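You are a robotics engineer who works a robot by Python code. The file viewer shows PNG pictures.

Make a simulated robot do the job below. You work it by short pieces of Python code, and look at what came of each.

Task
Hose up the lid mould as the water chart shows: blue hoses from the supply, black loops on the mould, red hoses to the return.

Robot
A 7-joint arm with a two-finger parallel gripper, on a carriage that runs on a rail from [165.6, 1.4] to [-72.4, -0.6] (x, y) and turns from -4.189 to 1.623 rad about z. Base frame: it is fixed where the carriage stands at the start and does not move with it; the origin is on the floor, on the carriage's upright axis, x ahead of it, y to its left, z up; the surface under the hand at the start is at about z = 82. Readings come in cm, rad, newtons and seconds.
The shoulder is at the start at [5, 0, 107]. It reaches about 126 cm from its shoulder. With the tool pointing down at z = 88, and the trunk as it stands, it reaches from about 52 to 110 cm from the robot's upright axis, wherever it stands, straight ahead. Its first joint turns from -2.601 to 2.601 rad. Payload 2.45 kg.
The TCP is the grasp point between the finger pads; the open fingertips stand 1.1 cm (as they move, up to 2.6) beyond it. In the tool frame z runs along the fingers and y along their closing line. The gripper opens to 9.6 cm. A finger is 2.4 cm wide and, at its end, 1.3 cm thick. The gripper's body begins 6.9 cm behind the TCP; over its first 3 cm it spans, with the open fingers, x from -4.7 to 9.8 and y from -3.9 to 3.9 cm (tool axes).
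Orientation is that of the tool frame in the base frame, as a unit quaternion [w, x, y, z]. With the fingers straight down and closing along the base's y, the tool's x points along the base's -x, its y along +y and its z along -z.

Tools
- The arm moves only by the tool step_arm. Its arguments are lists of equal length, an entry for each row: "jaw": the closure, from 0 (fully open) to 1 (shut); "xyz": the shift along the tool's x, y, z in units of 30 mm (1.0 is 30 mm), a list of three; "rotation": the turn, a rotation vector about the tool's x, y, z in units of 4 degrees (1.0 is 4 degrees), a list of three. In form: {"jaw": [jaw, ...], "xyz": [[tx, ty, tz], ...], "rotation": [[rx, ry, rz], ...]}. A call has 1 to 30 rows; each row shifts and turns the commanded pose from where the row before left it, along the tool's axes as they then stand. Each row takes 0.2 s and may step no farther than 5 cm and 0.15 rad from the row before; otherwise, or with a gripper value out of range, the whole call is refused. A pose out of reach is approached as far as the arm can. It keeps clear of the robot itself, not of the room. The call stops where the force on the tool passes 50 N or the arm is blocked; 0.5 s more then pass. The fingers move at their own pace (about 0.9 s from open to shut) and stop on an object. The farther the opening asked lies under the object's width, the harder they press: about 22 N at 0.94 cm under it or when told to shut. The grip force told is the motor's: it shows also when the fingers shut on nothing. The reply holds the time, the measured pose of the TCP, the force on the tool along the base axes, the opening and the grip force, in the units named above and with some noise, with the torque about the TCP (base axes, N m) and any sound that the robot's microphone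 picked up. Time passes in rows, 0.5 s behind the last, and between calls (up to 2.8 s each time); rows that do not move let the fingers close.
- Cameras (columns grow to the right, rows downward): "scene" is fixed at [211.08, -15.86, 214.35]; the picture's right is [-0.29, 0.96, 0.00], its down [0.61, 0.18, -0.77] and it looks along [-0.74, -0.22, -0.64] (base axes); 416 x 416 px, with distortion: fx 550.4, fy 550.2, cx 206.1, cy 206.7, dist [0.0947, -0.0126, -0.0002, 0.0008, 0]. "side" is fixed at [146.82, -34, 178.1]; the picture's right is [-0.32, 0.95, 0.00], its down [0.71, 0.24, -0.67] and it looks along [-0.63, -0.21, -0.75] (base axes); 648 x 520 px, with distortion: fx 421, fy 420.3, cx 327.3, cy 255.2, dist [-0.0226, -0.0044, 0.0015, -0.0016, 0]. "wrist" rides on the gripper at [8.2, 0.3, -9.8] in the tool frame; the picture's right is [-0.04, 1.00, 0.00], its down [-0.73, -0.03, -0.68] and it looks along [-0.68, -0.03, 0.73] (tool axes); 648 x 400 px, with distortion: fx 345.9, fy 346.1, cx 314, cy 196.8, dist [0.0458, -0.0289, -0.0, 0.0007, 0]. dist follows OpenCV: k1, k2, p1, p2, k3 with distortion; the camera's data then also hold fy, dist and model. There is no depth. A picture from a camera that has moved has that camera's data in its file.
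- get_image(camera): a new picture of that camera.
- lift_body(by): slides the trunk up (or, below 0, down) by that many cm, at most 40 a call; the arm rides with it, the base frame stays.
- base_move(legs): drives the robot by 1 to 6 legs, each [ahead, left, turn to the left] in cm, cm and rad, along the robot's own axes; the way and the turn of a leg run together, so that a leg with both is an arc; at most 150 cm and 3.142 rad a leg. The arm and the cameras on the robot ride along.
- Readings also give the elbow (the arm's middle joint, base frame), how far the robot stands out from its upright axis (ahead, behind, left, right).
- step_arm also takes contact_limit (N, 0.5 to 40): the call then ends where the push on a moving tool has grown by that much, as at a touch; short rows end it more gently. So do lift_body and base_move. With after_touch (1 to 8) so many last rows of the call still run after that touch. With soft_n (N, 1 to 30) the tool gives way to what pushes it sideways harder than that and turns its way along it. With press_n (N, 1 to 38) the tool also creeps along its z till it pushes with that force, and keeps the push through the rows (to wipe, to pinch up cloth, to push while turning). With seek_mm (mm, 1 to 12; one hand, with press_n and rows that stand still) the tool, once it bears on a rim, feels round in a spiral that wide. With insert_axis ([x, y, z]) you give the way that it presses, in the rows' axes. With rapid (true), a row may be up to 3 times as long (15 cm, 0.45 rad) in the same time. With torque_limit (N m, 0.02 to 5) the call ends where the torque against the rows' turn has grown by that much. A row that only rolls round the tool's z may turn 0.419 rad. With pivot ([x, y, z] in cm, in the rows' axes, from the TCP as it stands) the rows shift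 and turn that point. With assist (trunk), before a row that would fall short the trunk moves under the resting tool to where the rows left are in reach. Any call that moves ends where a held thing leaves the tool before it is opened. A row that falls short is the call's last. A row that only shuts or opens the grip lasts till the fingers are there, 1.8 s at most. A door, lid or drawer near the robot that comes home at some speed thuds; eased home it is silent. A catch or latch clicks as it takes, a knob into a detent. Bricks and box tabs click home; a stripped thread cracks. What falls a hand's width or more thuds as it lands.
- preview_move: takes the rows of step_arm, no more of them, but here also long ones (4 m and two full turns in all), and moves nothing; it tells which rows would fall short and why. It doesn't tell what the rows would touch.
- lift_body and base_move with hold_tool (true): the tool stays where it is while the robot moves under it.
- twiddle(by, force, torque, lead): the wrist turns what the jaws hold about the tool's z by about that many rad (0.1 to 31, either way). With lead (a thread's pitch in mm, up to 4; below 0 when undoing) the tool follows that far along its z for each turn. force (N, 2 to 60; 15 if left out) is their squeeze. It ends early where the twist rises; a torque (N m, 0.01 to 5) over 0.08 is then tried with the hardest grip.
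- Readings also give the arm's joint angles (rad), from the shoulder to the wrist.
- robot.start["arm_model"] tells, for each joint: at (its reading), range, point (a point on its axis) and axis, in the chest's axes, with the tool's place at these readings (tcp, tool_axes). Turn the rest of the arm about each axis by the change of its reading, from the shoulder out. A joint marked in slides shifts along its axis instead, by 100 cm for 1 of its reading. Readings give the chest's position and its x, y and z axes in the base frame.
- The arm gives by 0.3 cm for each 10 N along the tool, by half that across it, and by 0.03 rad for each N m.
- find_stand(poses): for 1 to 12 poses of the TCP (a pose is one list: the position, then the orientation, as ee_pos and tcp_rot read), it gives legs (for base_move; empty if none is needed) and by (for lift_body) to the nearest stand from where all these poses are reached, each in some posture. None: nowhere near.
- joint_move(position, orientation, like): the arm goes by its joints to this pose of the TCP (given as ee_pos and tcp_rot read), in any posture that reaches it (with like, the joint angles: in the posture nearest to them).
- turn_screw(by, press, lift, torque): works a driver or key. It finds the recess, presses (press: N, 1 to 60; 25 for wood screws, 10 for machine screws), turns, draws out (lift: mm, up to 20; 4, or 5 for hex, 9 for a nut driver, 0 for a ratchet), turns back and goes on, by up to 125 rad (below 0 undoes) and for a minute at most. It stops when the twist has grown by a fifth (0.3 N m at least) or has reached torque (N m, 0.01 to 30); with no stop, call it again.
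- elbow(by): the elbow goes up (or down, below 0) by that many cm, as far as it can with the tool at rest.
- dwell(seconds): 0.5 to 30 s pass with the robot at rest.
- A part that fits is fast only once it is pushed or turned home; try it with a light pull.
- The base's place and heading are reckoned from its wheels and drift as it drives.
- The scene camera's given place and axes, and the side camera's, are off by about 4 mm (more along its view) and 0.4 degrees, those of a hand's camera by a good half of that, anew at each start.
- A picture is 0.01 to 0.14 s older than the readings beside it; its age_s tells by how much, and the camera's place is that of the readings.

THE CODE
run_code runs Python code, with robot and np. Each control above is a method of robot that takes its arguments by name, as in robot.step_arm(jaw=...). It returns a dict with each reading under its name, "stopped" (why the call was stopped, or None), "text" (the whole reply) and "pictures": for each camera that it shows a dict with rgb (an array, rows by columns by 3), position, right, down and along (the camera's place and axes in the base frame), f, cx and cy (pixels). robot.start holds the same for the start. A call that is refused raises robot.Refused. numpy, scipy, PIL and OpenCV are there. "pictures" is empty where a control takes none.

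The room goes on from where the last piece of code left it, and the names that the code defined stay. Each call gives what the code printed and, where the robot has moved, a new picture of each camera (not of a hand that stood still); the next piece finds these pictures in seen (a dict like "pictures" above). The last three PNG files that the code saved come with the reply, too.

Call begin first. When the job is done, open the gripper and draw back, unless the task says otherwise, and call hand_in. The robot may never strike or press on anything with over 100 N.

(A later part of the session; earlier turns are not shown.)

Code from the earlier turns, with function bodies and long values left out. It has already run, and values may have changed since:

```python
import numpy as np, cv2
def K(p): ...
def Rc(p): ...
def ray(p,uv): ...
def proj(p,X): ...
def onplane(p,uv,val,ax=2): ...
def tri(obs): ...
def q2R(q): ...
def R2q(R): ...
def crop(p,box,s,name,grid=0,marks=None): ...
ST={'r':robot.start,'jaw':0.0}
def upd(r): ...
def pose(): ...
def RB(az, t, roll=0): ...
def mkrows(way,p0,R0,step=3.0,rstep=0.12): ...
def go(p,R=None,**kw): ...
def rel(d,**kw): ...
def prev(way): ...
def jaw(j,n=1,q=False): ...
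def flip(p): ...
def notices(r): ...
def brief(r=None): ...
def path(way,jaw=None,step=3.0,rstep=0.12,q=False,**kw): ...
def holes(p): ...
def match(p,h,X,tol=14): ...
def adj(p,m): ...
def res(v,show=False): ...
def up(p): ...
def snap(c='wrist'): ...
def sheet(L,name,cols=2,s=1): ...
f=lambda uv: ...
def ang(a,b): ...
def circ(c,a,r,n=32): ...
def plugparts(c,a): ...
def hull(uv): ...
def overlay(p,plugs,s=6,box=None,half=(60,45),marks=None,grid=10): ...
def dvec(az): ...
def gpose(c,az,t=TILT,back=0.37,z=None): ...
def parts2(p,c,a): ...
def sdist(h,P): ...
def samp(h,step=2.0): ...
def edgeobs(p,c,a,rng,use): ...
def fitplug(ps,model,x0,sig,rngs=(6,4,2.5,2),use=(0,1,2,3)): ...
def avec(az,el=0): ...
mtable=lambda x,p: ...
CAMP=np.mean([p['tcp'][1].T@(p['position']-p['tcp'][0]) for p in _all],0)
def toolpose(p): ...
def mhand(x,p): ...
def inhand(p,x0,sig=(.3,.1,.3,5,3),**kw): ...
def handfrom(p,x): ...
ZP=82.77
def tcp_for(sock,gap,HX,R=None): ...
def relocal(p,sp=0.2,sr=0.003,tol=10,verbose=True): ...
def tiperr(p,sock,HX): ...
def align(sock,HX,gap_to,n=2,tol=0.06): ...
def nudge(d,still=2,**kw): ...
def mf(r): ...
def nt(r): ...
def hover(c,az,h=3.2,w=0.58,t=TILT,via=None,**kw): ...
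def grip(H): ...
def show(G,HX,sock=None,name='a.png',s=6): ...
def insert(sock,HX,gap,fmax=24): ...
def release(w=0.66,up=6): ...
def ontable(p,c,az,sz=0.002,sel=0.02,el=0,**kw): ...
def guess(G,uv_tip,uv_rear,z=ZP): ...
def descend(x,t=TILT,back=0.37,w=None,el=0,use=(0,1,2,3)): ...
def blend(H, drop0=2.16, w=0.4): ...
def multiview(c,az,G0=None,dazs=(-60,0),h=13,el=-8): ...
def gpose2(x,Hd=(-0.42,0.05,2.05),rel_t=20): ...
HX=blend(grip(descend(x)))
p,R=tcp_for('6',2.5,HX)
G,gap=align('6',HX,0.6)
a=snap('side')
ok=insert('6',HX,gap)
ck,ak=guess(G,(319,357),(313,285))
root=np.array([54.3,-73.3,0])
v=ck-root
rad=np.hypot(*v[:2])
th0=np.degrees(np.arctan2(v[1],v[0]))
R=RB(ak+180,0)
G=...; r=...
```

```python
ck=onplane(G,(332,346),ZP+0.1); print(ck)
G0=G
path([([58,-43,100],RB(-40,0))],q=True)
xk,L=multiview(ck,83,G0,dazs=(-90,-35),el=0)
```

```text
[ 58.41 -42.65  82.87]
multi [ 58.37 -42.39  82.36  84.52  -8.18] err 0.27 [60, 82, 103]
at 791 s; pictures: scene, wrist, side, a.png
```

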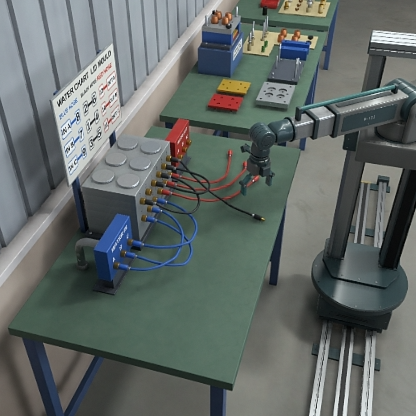

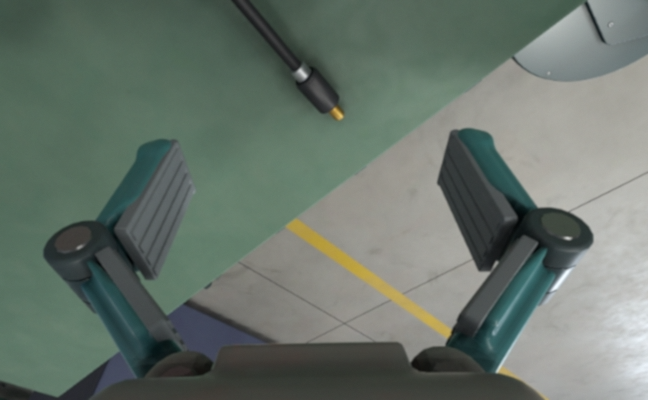

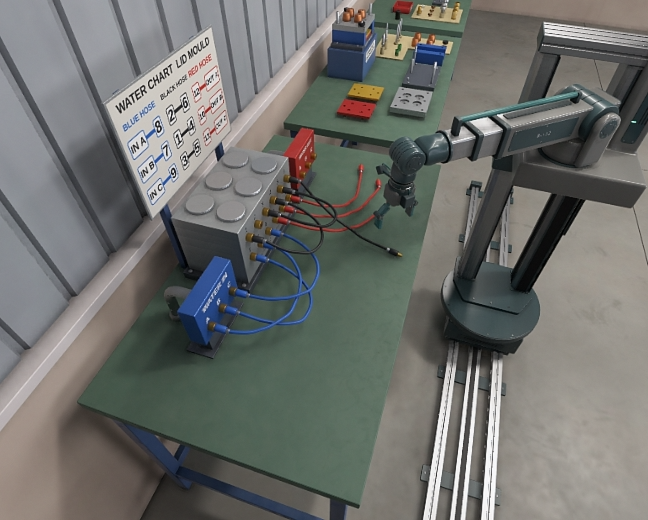

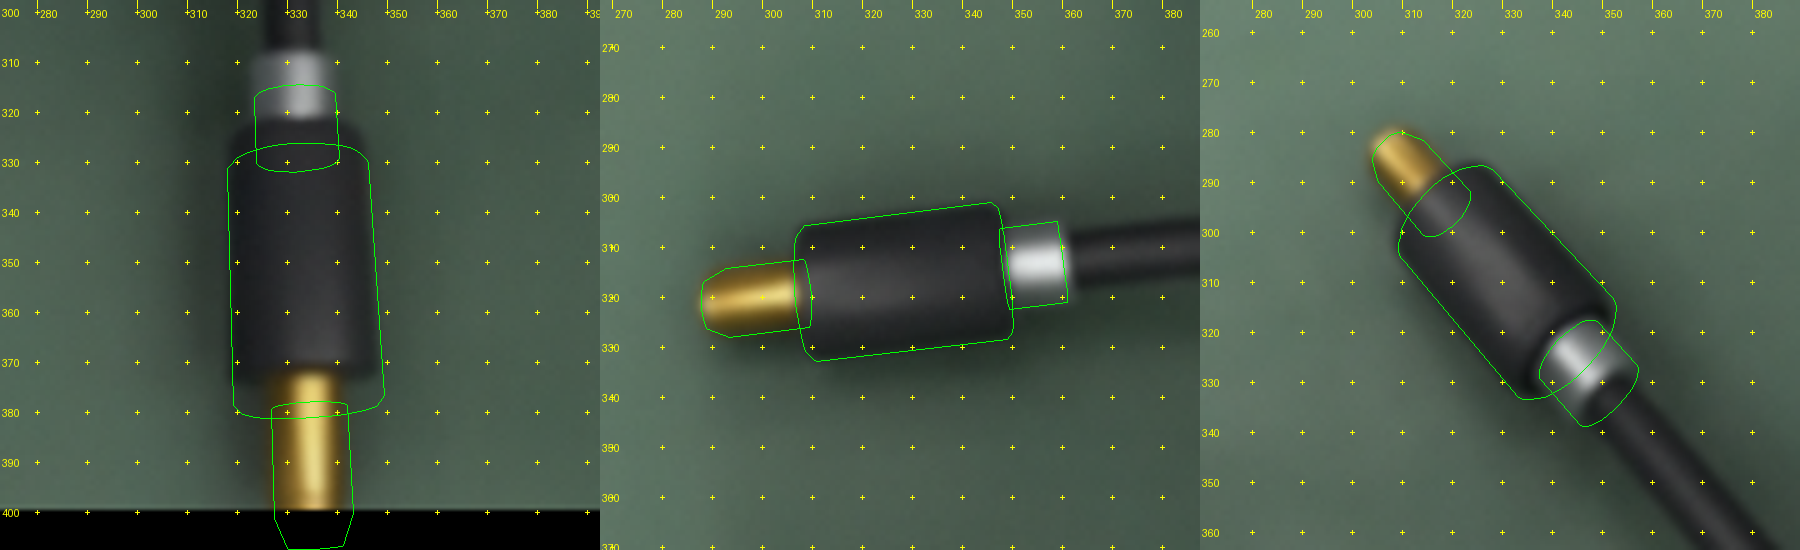

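```python
p,R=gpose([58.4,-42.55,ZP],84,t=16)
path([(p+[0,0,7],R)],jaw=0.6,q=True); go(p+[0,0,3.2],R,step=1.5); upd(robot.dwell(seconds=0.5))
G=snap(); ST['G']=G
mtouch=lambda x,p:(np.array([x[0],x[1],ZP+1.3*abs(np.sin(np.radians(x[3])))]),avec(x[2],x[3]))
y,e,O=fitplug([G],mtouch,[58.4,-42.55,84,-3],[1,1,10,10],rngs=(10,6,4,3,2.5)); print(y,e)
xb,e,O=fitplug([G],mtable,[*mtouch(y,0)[0],y[2],y[3]],[1,1,1,15,15],rngs=(4,3,2.5)); print(xb,e)
overlay(G,[mtouch(y,0)],s=5,half=(100,80)).save('a.png')
```

```text
t 793.5 pos [58.21, -43.55, 88.17] F [-0.1, 0.7, -0.1] T [0.02, -0.03, 0.03] w 3.85 g 0.1 q [ 0.95  1.43  0.08  0.08  0.19 -1.64 -2.41] []
[ 58.21 -42.54  83.88  -9.12] 0.504699183089376
[ 58.26 -42.16  82.59  83.79  -7.77] 0.286190349069863
at 794 s; pictures: scene, wrist, side, a.png
```

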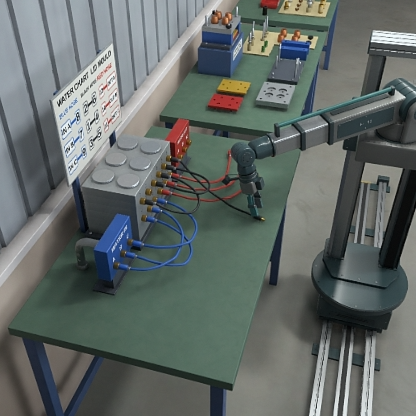

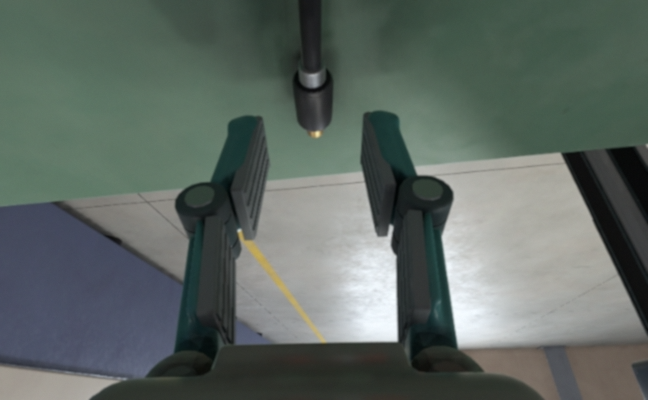

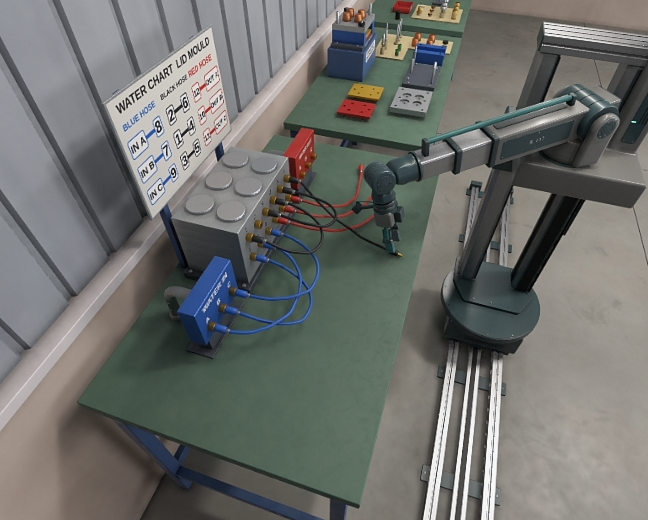

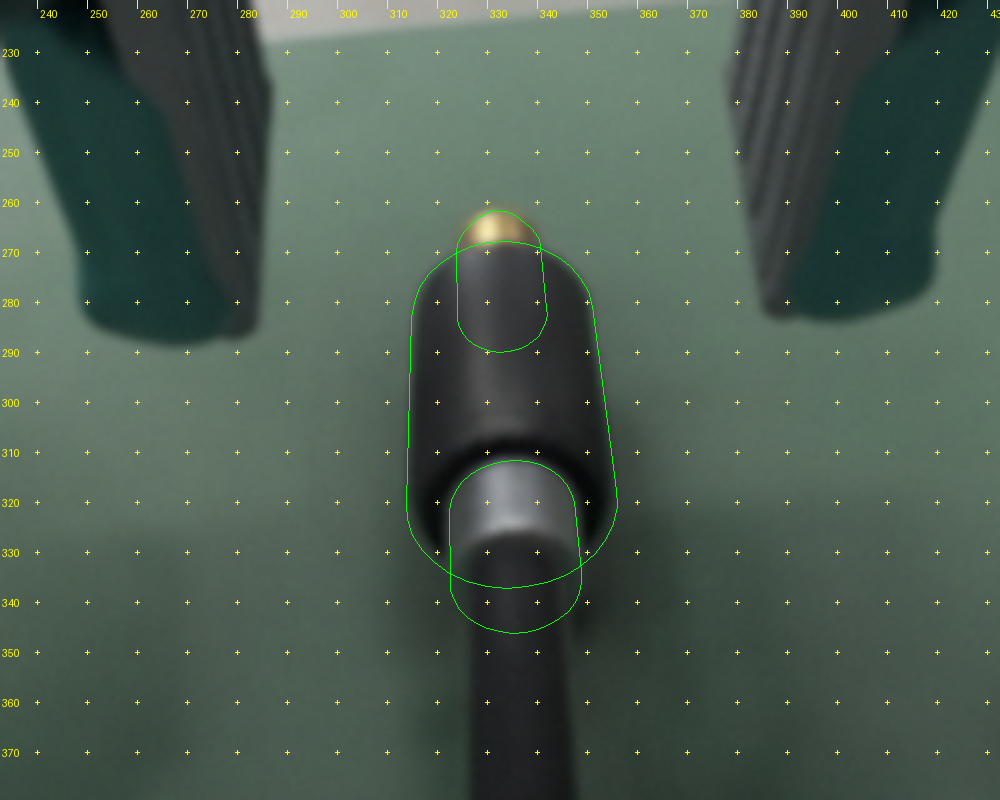

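```python
x1=np.array([*mtouch(y,0)[0],y[2],-8.5])
t0,R0=toolpose(G); p,R=gpose2(x1,Hd=(-0.42,0.05,2.1)); print(p)
dlt=p-t0
go(pose()[0]+[dlt[0],dlt[1],0],R,step=1,q=True,jaw=0.62)
r=rel([0,0,dlt[2]],step=0.6,contact_limit=3)
if r['stopped']: nudge([0,0,0.2])
upd(robot.dwell(seconds=0.5)); G=snap()
y,e,O=fitplug([G],mtouch,[x1[0],x1[1],x1[3],-8.5],[1,1,10,3],rngs=(6,4,3,2.5)); print(y,e)
xa=np.array([*mtouch(y,0)[0],y[2],y[3]]); H=handfrom(G,xa); print(H)
xb,e,O=fitplug([G],mtable,xa,[1,1,1,15,15],rngs=(4,3,2.5)); print(xb,e,handfrom(G,xb))
overlay(G,[mtouch(y,0)],s=5,half=(100,80)).save('a.png')
```

```text
[ 58.17 -43.37  84.95]
t 796.6 pos [58.32, -43.26, 85.12] F [-0.5, 0.8, -0.1] T [-0.01, -0.02, -0.02] w 3.66 g 0.1 q [ 0.92  1.38  0.08  0.08  0.14 -1.53 -2.4 ] []
[ 58.07 -42.56  84.07  -8.9 ] 0.4839228216821841
[-0.4   0.11  2.25 20.41  0.23]
[ 58.12 -42.2   82.66  83.87  -7.68] 0.22983446276684738 [-0.69  0.1   2.62 19.19  0.04]
at 797 s; pictures: scene, wrist, side, a.png
```

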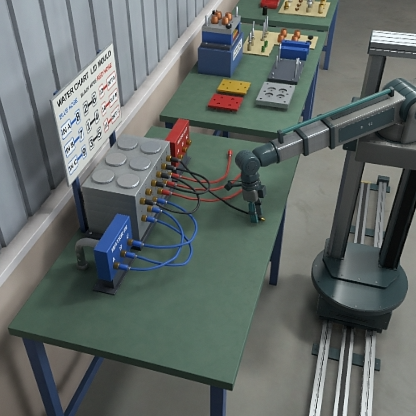

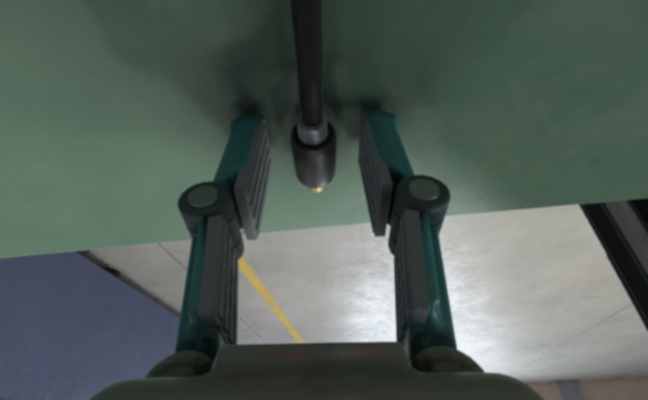

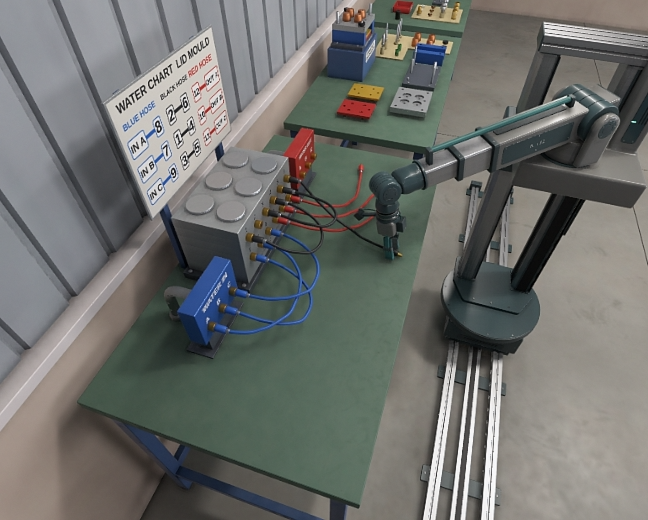

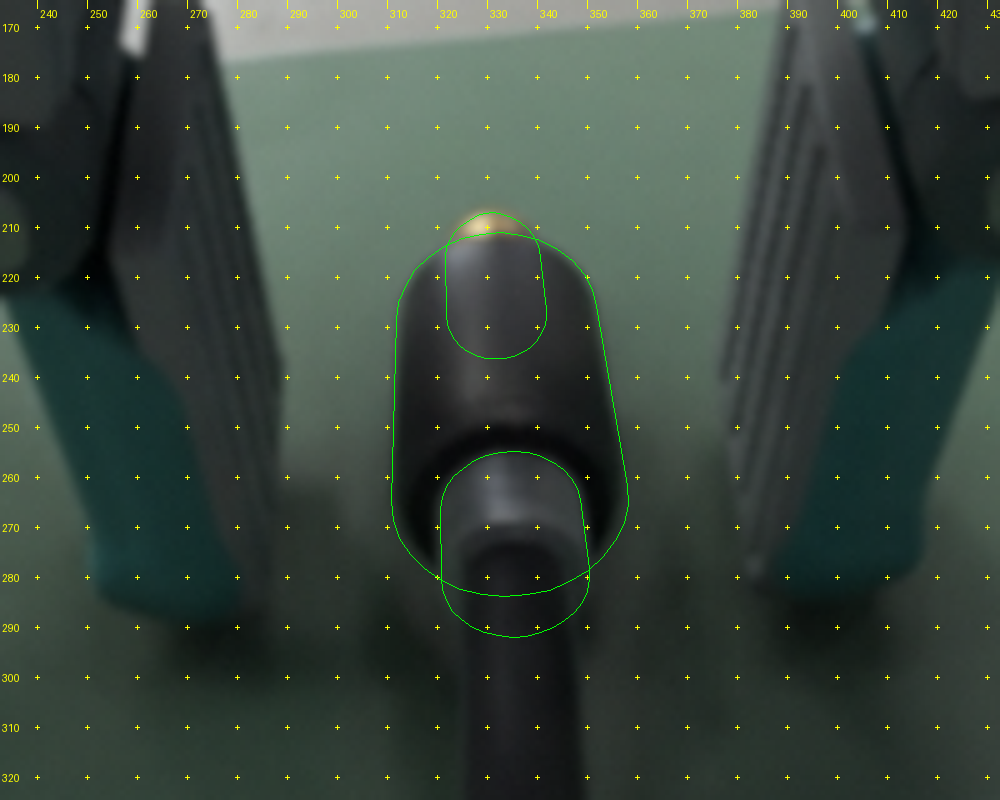

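```python
r=nudge(np.array([0,0,-0.13])+dvec(84)*0.08,contact_limit=3); brief()
G=snap(); xb,e,O=fitplug([G],mtable,xa,[1,1,1,15,15],rngs=(4,3,2.5)); Hf=handfrom(G,xb); print(Hf)
v=Hf[:3]-CAMP; H=Hf.copy(); H[:3]-=v/np.linalg.norm(v)*0.3; H[3]=20; HX=grip(H); print(HX)
rel([-1,0.5,6],step=1.5,q=True)
path([([55,-40.5,100],RB(88,15)),([55,-42,112],RB(85,20)),([64,-45.5,113],RB(55,20)),([73,-51,113],RB(20,20)),([78,-57,112],RB(-10,20)),([79,-63,110],RB(-50,20)),([75.5,-68,106],RB(-85,20))],step=1.5,rstep=0.1)
a=snap('side'); crop(a,(230,130,430,340),5,'b.png',grid=20);
```

```text
t 797.8 pos [58.25, -43.29, 84.86] F [0.1, -0.4, 0.5] T [0.0, 0.01, -0.01] w 3.66 g 0.1 q [ 0.92  1.38  0.08  0.08  0.14 -1.53 -2.4 ] ['mean force: [-0.15, -0.14, 0.53]']
[-0.7   0.1   2.52 19.16  0.07]
t 798.6 pos [58.05, -43.18, 84.88] F [-0.6, 0.3, -0.2] T [0.01, -0.01, 0.02] w 1.75 g 21.3 q [ 0.92  1.38  0.08  0.08  0.14 -1.53 -2.39] ['mean force: [0.15, -0.25, 0.16]']
[-0.53  0.11  2.27 20.    0.  ]
t 803.3 pos [55.13, -41.69, 109.03] F [0.5, 0.0, -0.5] T [0.05, -0.01, -0.01] w 1.75 g 21.5 q [ 0.98  1.77  0.07  0.07  0.22 -2.01 -2.4 ] ['out of reach, approached as far as the arm can: row 15 (row 15: joint 6 at its end (1 is at the shoulder); short by 1.5 cm and 0.017 rad)']
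at 803 s; pictures: scene, wrist, side, b.png
```

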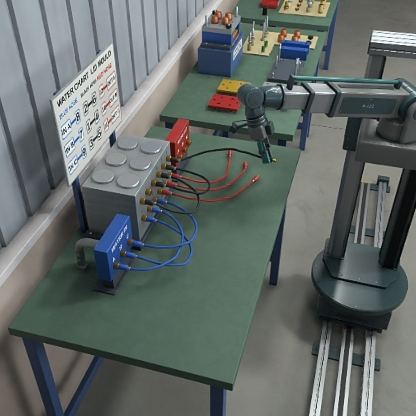

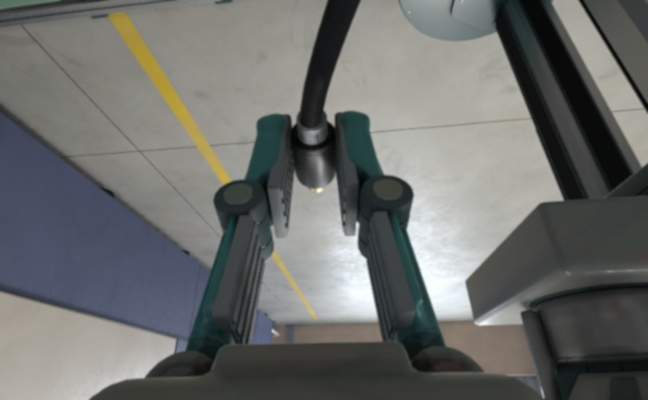

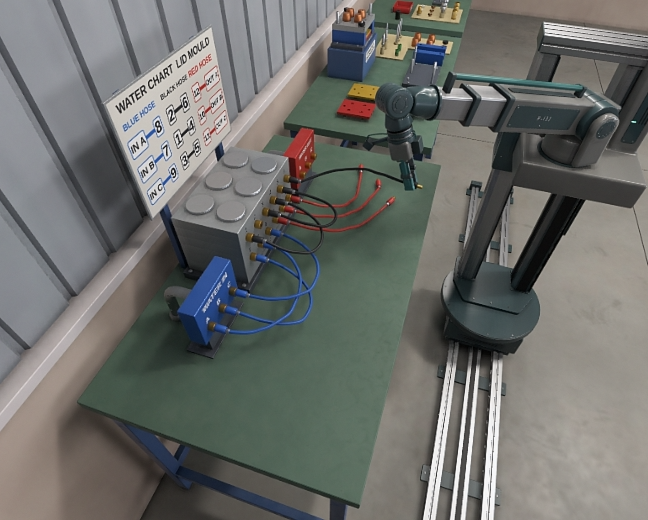

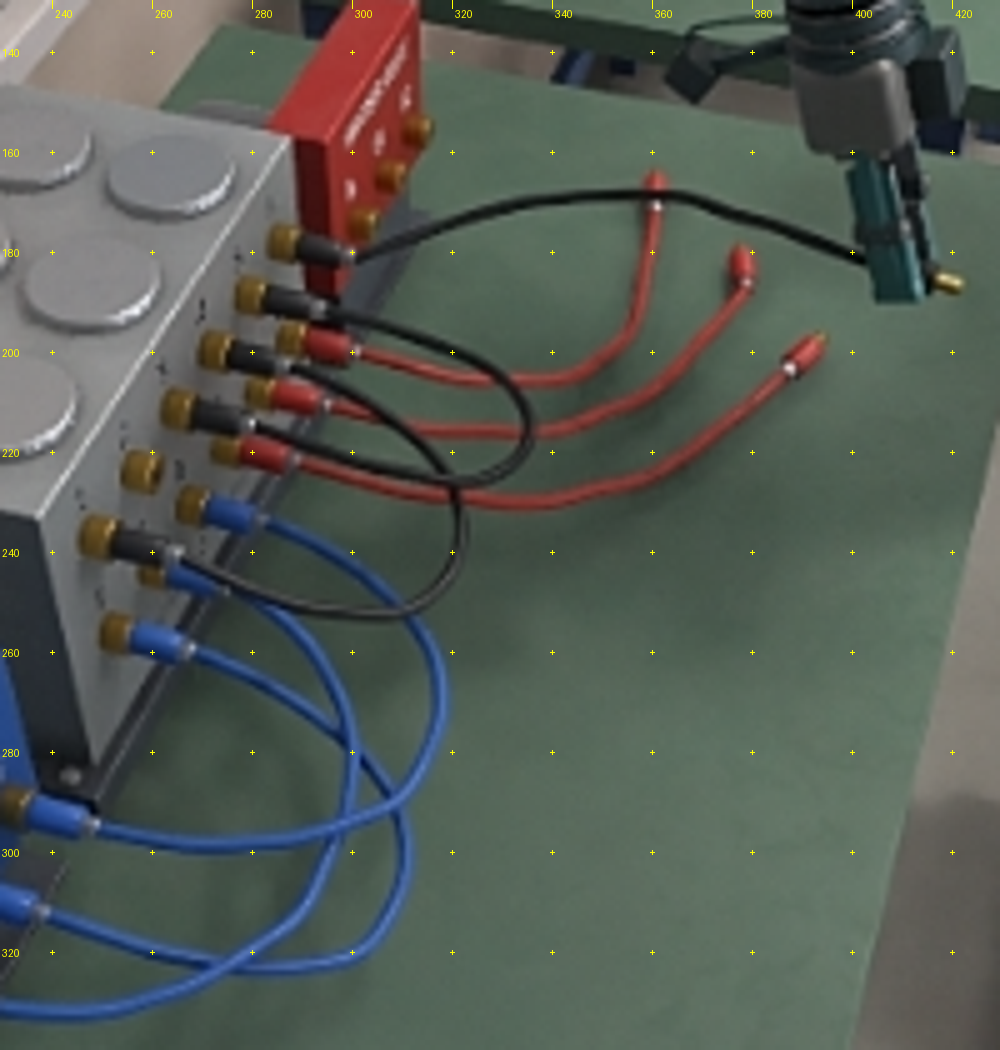

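```python
path([([64,-45.5,109],RB(55,17)),([73,-51,110],RB(20,20)),([78,-57,110],RB(-10,20)),([79,-63,109],RB(-50,20)),([75.5,-68,106],RB(-85,20))],step=1.5,rstep=0.1)
if not ST['r']['bad']:
    p,R=tcp_for('2',2.5,HX)
    go(p,R,step=1.2)
    G,gap=align('2',HX,0.6); show(G,HX,'2');
a=snap('side'); crop(a,(230,130,430,340),5,'b.png',grid=20);
```

```text
t 812.3 pos [75.23, -68.13, 105.98] F [0.1, -0.3, -0.8] T [-0.02, 0.0, 0.04] w 1.8 g 21.2 q [ 0.86  1.68  0.18  0.18 -0.21 -1.4   0.65] []
t 813.7 pos [75.09, -70.26, 101.17] F [0.2, -0.8, -0.6] T [-0.01, -0.01, 0.09] w 1.8 g 21.4 q [ 0.87  1.62  0.18  0.18 -0.22 -1.35  0.72] []
holes [('2', np.float64(0.97))] shift [-0.04 -0.01  0.02] rot [-0.01 -0.01 -0.  ] res 0.0
gap 2.53 lateral [ 0.08  0.   -0.07] axis [ 0. -0. -0.]
no holes
gap 0.57 lateral [ 0.04  0.   -0.09] axis [ 0. -0. -0.]
no holes
gap 0.64 lateral [-0.02 -0.   -0.08] axis [ 0.  0. -0.]
at 816 s; pictures: scene, wrist, side, a.png, b.png
```

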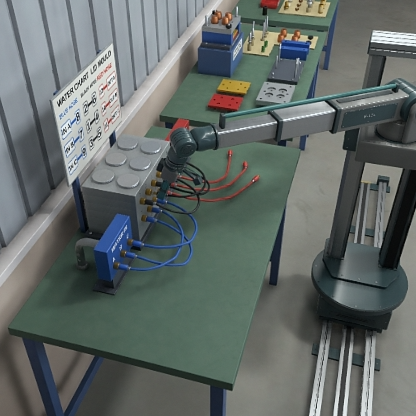

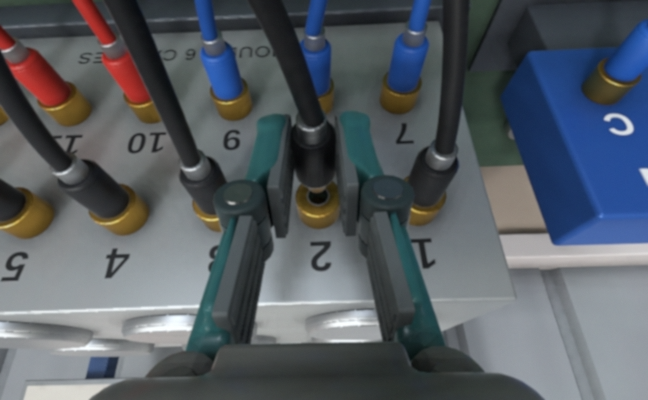

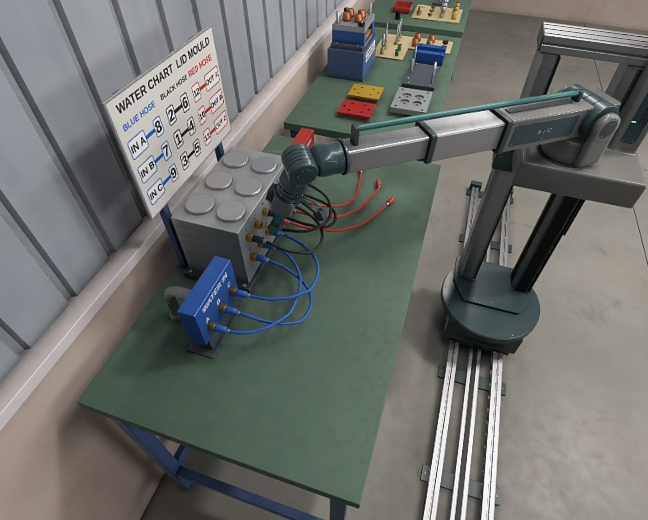

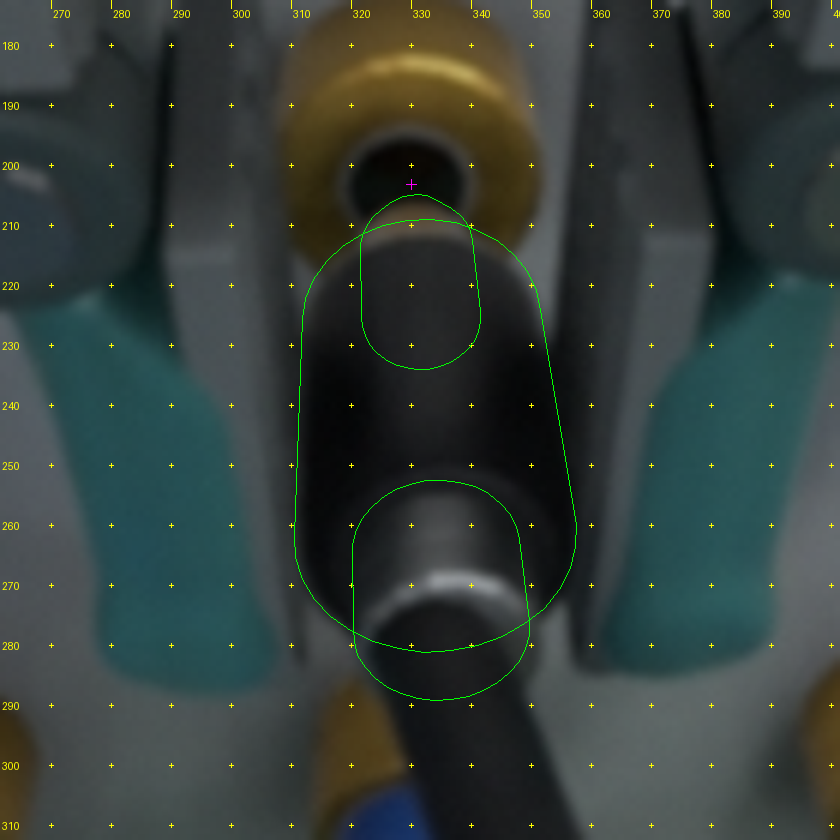

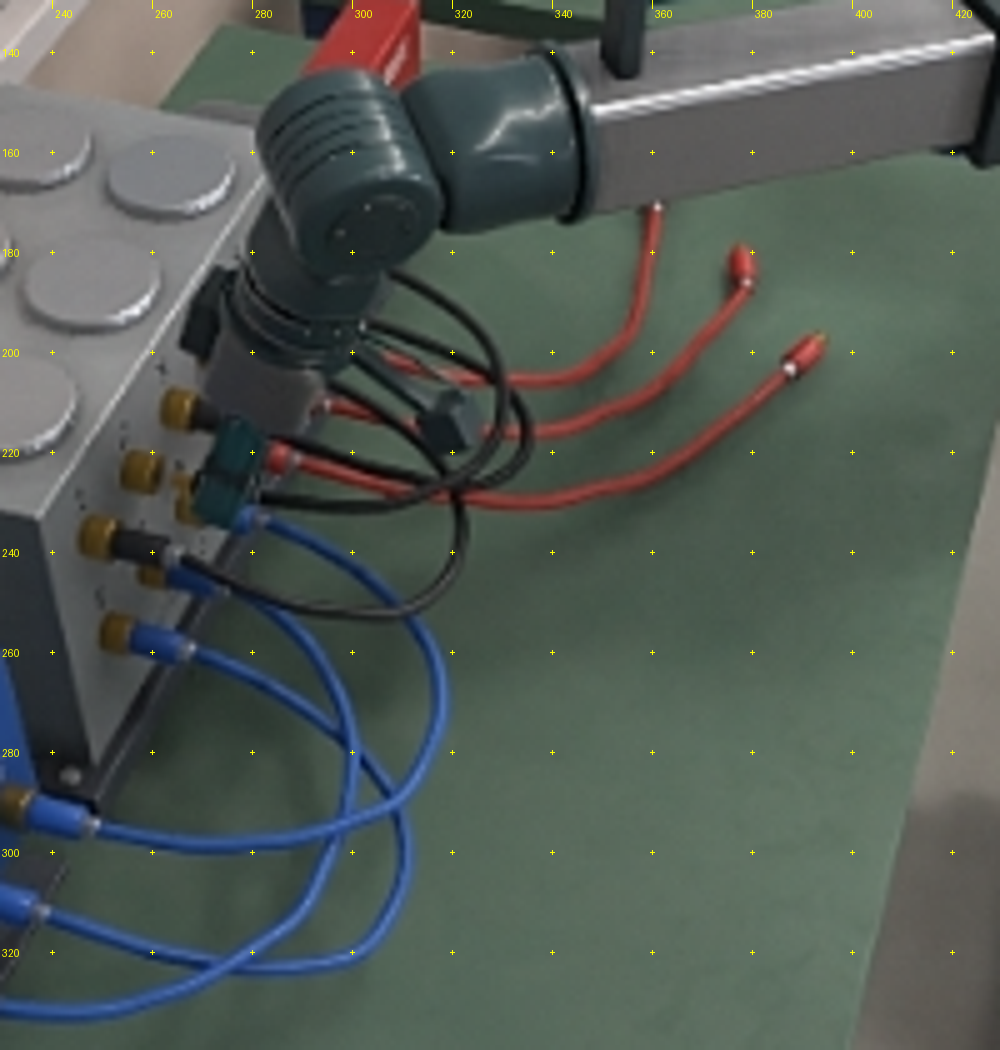

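```python
nudge([0.04,0,0.1])
ok=insert('2',HX,gap); print(ok)
if ok:
    release()
    path([([73,-66,112],None),([50,-58,110],RB(-130,10)),([33,-55,100],RB(180,0))],jaw=0.0)
    G=snap(); crop(G,(0,0,648,400),2,'a.png',grid=50)
```

```text
['heard: snap']
-0.44:[-0.0, 0.0, -0.3] -0.24:[-0.1, 0.1, -0.2] -0.04:[0.2, 0.1, -0.4] 0.16:[-0.3, 0.0, 0.3] 0.36:[0.0, 0.2, -0.2] 0.56:[0.6, 1.3, -0.7] 0.76:[1.3, 2.7, -1.3] 0.96:[1.1, 4.1, -1.9] 1.16:[0.1, 4.8, -0.5] 1.36:[0.2, 5.8, -0.3] 1.56:[-0.5, 8.6, -1.5] 1.76:[-0.1, 10.9, -0.7] 1.96:[-0.2, 14.2, -1.0] 2.16:[-0.2, 13.8, -1.6]
no holes
gap -1.78 lateral [-0.07 -0.   -0.01] axis [0. 0. 0.]
pull 4.8 []
True
t 837.7 pos [74.68, -72.19, 106.91] F [-0.1, 0.0, 0.0] T [-0.02, 0.0, 0.0] w 3.26 g 0.0 q [ 0.89  1.68  0.19  0.19 -0.22 -1.41  0.68] []
t 842.1 pos [33.3, -54.84, 99.97] F [0.5, 0.6, 0.0] T [0.0, -0.02, 0.0] w 9.61 g 0.0 q [ 1.36  1.64  0.05  0.05  0.   -1.64  1.79] []
at 842 s; pictures: scene, wrist, side, a.png
```

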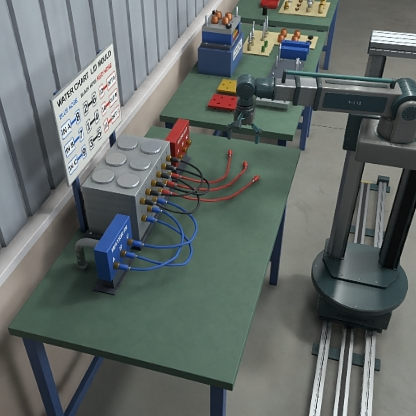

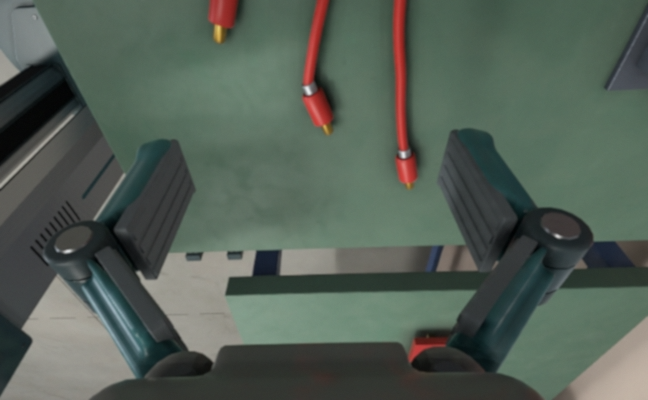

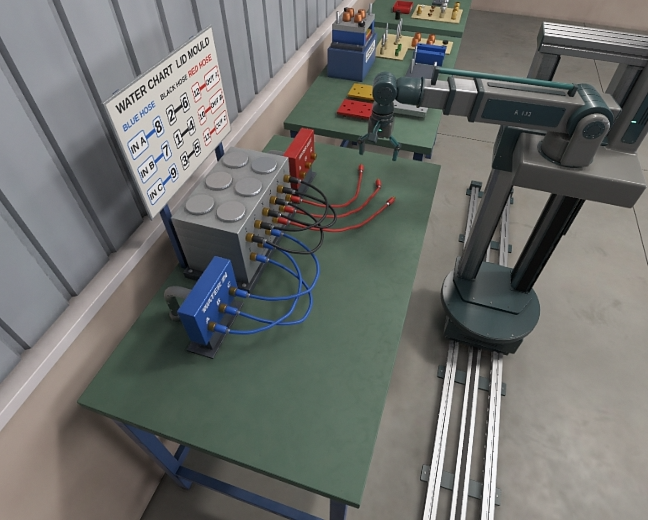

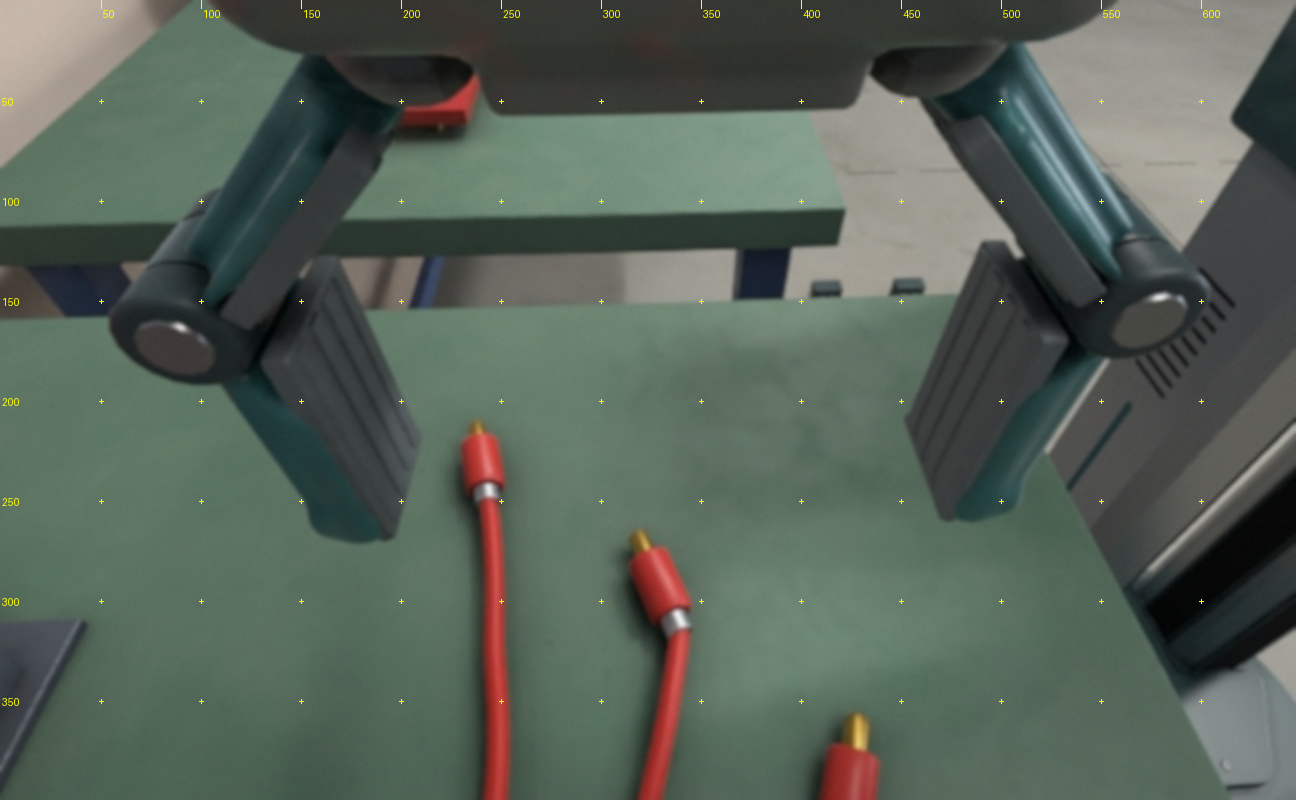

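```python
c12,a12=guess(G,(237,211),(243.5,250)); c11,a11=guess(G,(318,265),(340,316))
x=hover(c12,a12,w=0.6)
```

```text
guess [ 20.6  -63.04  82.77] -165.1 len 4.97
guess [ 27.28 -54.71  82.77] -160.5 len 5.08
t 844.7 pos [21.64, -62.77, 88.19] F [0.0, 0.5, 0.5] T [-0.01, -0.01, -0.01] w 3.78 g 0.0 q [ 1.45  1.42  0.08  0.08 -0.35 -1.38  1.5 ] []
plug [  20.68  -63.26   82.77 -165.94    0.  ] err 0.47 149
at 845 s; pictures: scene, wrist, side, a.png
```

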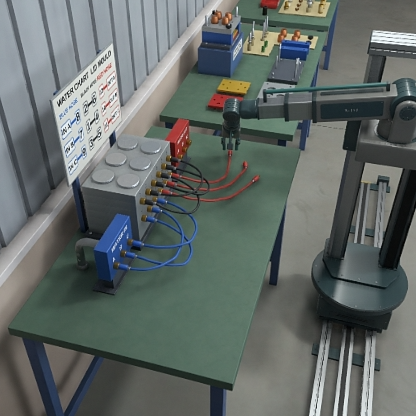

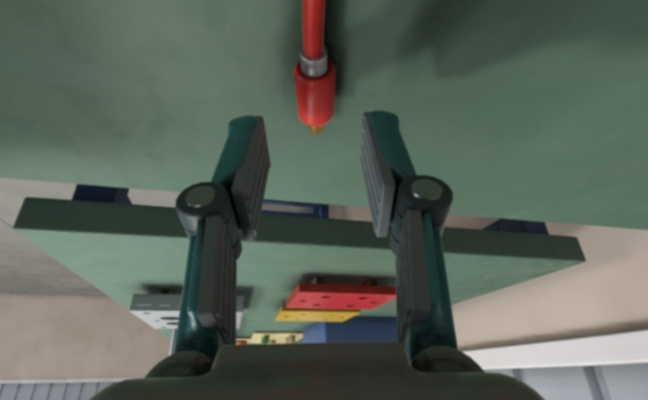

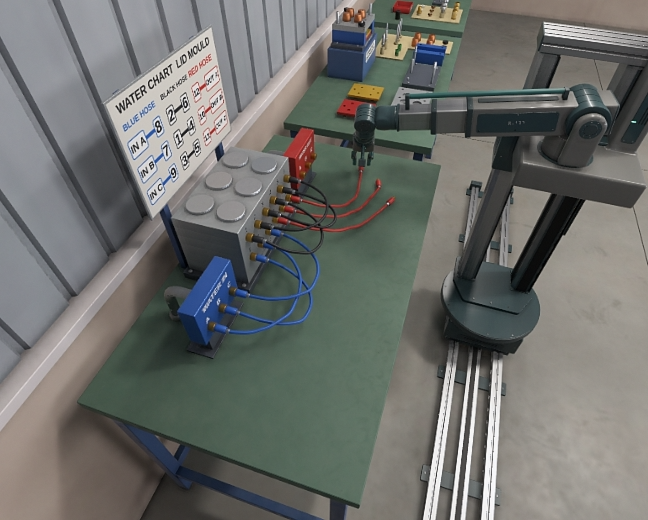

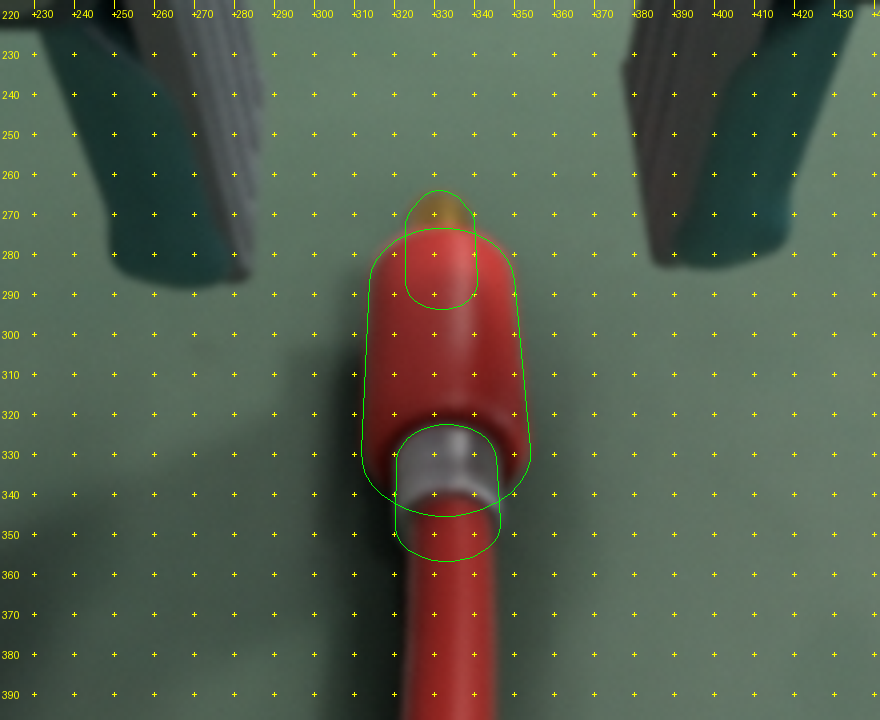

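```python
HX=blend(grip(descend(x))); print(HX)
rel([1,0,6],step=1.5,q=True)
p,R=tcp_for('OA',2.5,HX)
path([([26,-65,95],RB(215,20)),([34,-67.5,96],RB(245,20)),([40,-69.5,95],RB(265,20)),(p,R)],step=1.5,rstep=0.1)
G,gap=align('OA',HX,0.6); show(G,HX,'OA');
```

```text
t 847.0 pos [21.67, -63.02, 84.89] F [-0.8, 0.2, 0.3] T [0.01, -0.01, 0.02] w 3.78 g 0.1 q [ 1.45  1.37  0.09  0.09 -0.36 -1.35  1.52] []
plug [  20.58  -63.21   82.77 -166.07    0.  ] err 0.46 139
H [-0.34  0.    2.35 20.28 -0.52] drop 2.09 fwd 1.14 side -0.0
t 847.8 pos [21.67, -63.02, 84.9] F [-1.0, 0.2, -0.3] T [0.03, 0.0, 0.01] w 1.8 g 22.3 q [ 1.45  1.37  0.09  0.09 -0.36 -1.35  1.52] ['mean force: [-0.01, 0.03, 0.32]']
[-0.39  0.11  2.42 20.28  0.  ]
t 853.1 pos [41.72, -70.69, 94.09] F [-0.8, 0.0, -0.8] T [-0.02, 0.0, -0.03] w 1.8 g 22.3 q [ 1.27  1.52  0.1   0.1  -0.11 -1.18  0.33] []
holes [('OA', np.float64(0.98)), ('OC', np.float64(0.97))] shift [-0.01 -0.07 -0.03] rot [-0.    0.01  0.  ] res 0.02
gap 2.28 lateral [-0.06 -0.    0.06] axis [-0.01 -0.    0.  ]
gap 0.59 lateral [-0.08 -0.   -0.02] axis [-0.01 -0.    0.  ]
gap 0.6 lateral [-0.07 -0.   -0.02] axis [-0.01 -0.    0.  ]
at 855 s; pictures: scene, wrist, side, b.png, a.png
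```

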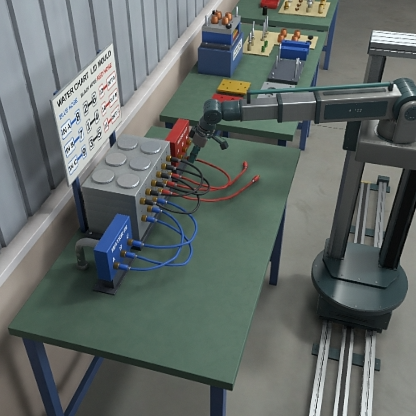

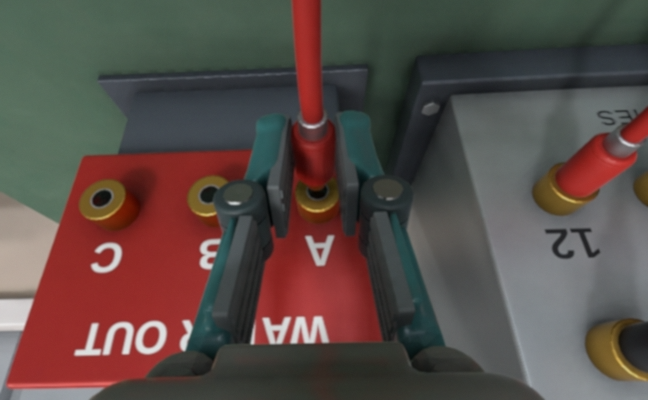

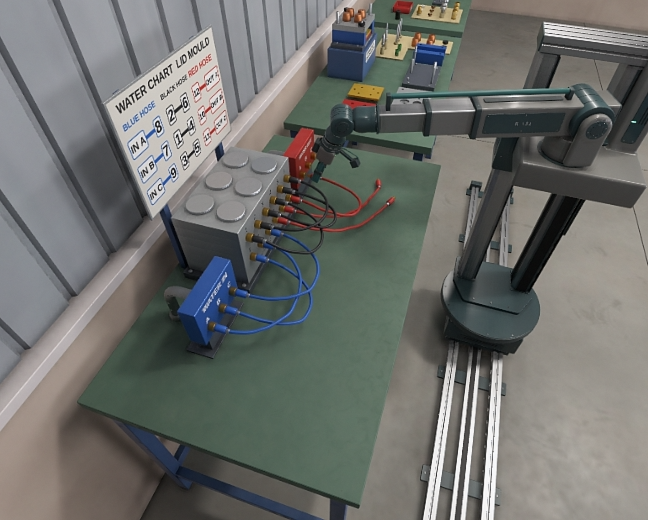

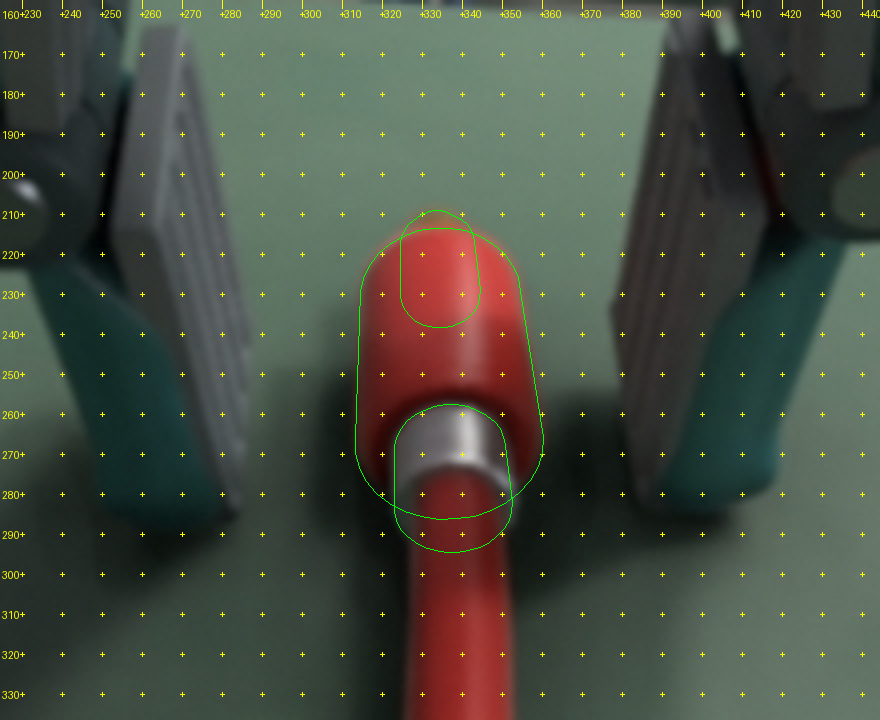

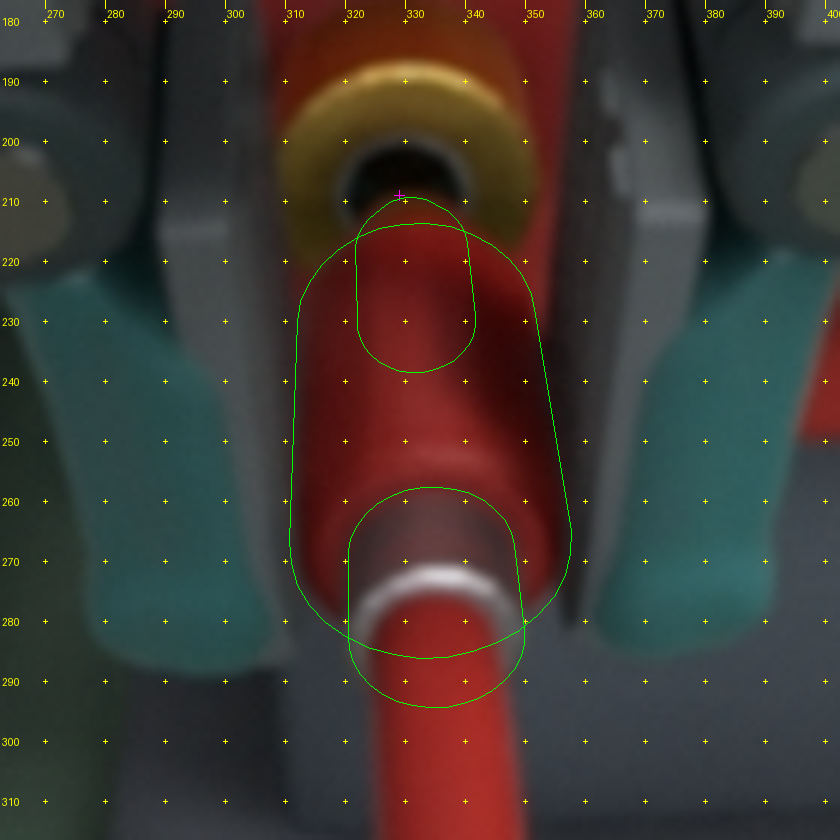

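```python
nudge([0.03,0,0])
ok=insert('OA',HX,gap); print(ok)
if ok:
    release()
    path([([39,-66,104],None),([33,-58,103],RB(-130,10)),([35,-52,100],RB(180,-3))],jaw=0.0)
    G=snap(); crop(G,(0,0,648,400),2,'a.png',grid=50)
    a=snap('side'); crop(a,(260,120,430,270),6,'b.png',grid=20)
```

```text
['heard: snap']
-0.40:[0.4, 0.1, -0.2] -0.20:[0.3, 0.2, -0.4] 0.00:[0.1, 0.3, -0.4] 0.20:[-0.4, 0.1, -0.8] 0.40:[-1.4, 1.4, -1.1] 0.55:[-0.2, 3.5, -0.2] 0.70:[-0.1, 5.2, -0.3] 0.90:[0.2, 4.1, -0.6] 1.10:[-1.4, 6.0, -0.8] 1.30:[0.0, 7.9, -0.5] 1.50:[1.0, 10.9, -0.3] 1.70:[-0.8, 12.4, -0.6] 1.90:[-0.4, 16.0, 1.0] 2.10:[1.2, 12.5, -1.1]
gap -1.52 lateral [-0.01 -0.   -0.04] axis [-0.   -0.    0.01]
pull 6.9 []
True
t 877.4 pos [41.72, -72.49, 99.56] F [0.7, 0.7, 0.0] T [0.0, 0.02, -0.02] w 3.3 g 0.2 q [ 1.27  1.6   0.11  0.11 -0.11 -1.26  0.32] []
t 881.5 pos [35.0, -51.93, 100.01] F [-0.2, -0.1, -0.2] T [0.02, 0.01, -0.02] w 9.61 g 0.1 q [ 1.34  1.64  0.04  0.04  0.05 -1.63  1.81] []
at 881 s; pictures: scene, wrist, side, a.png, b.png
```

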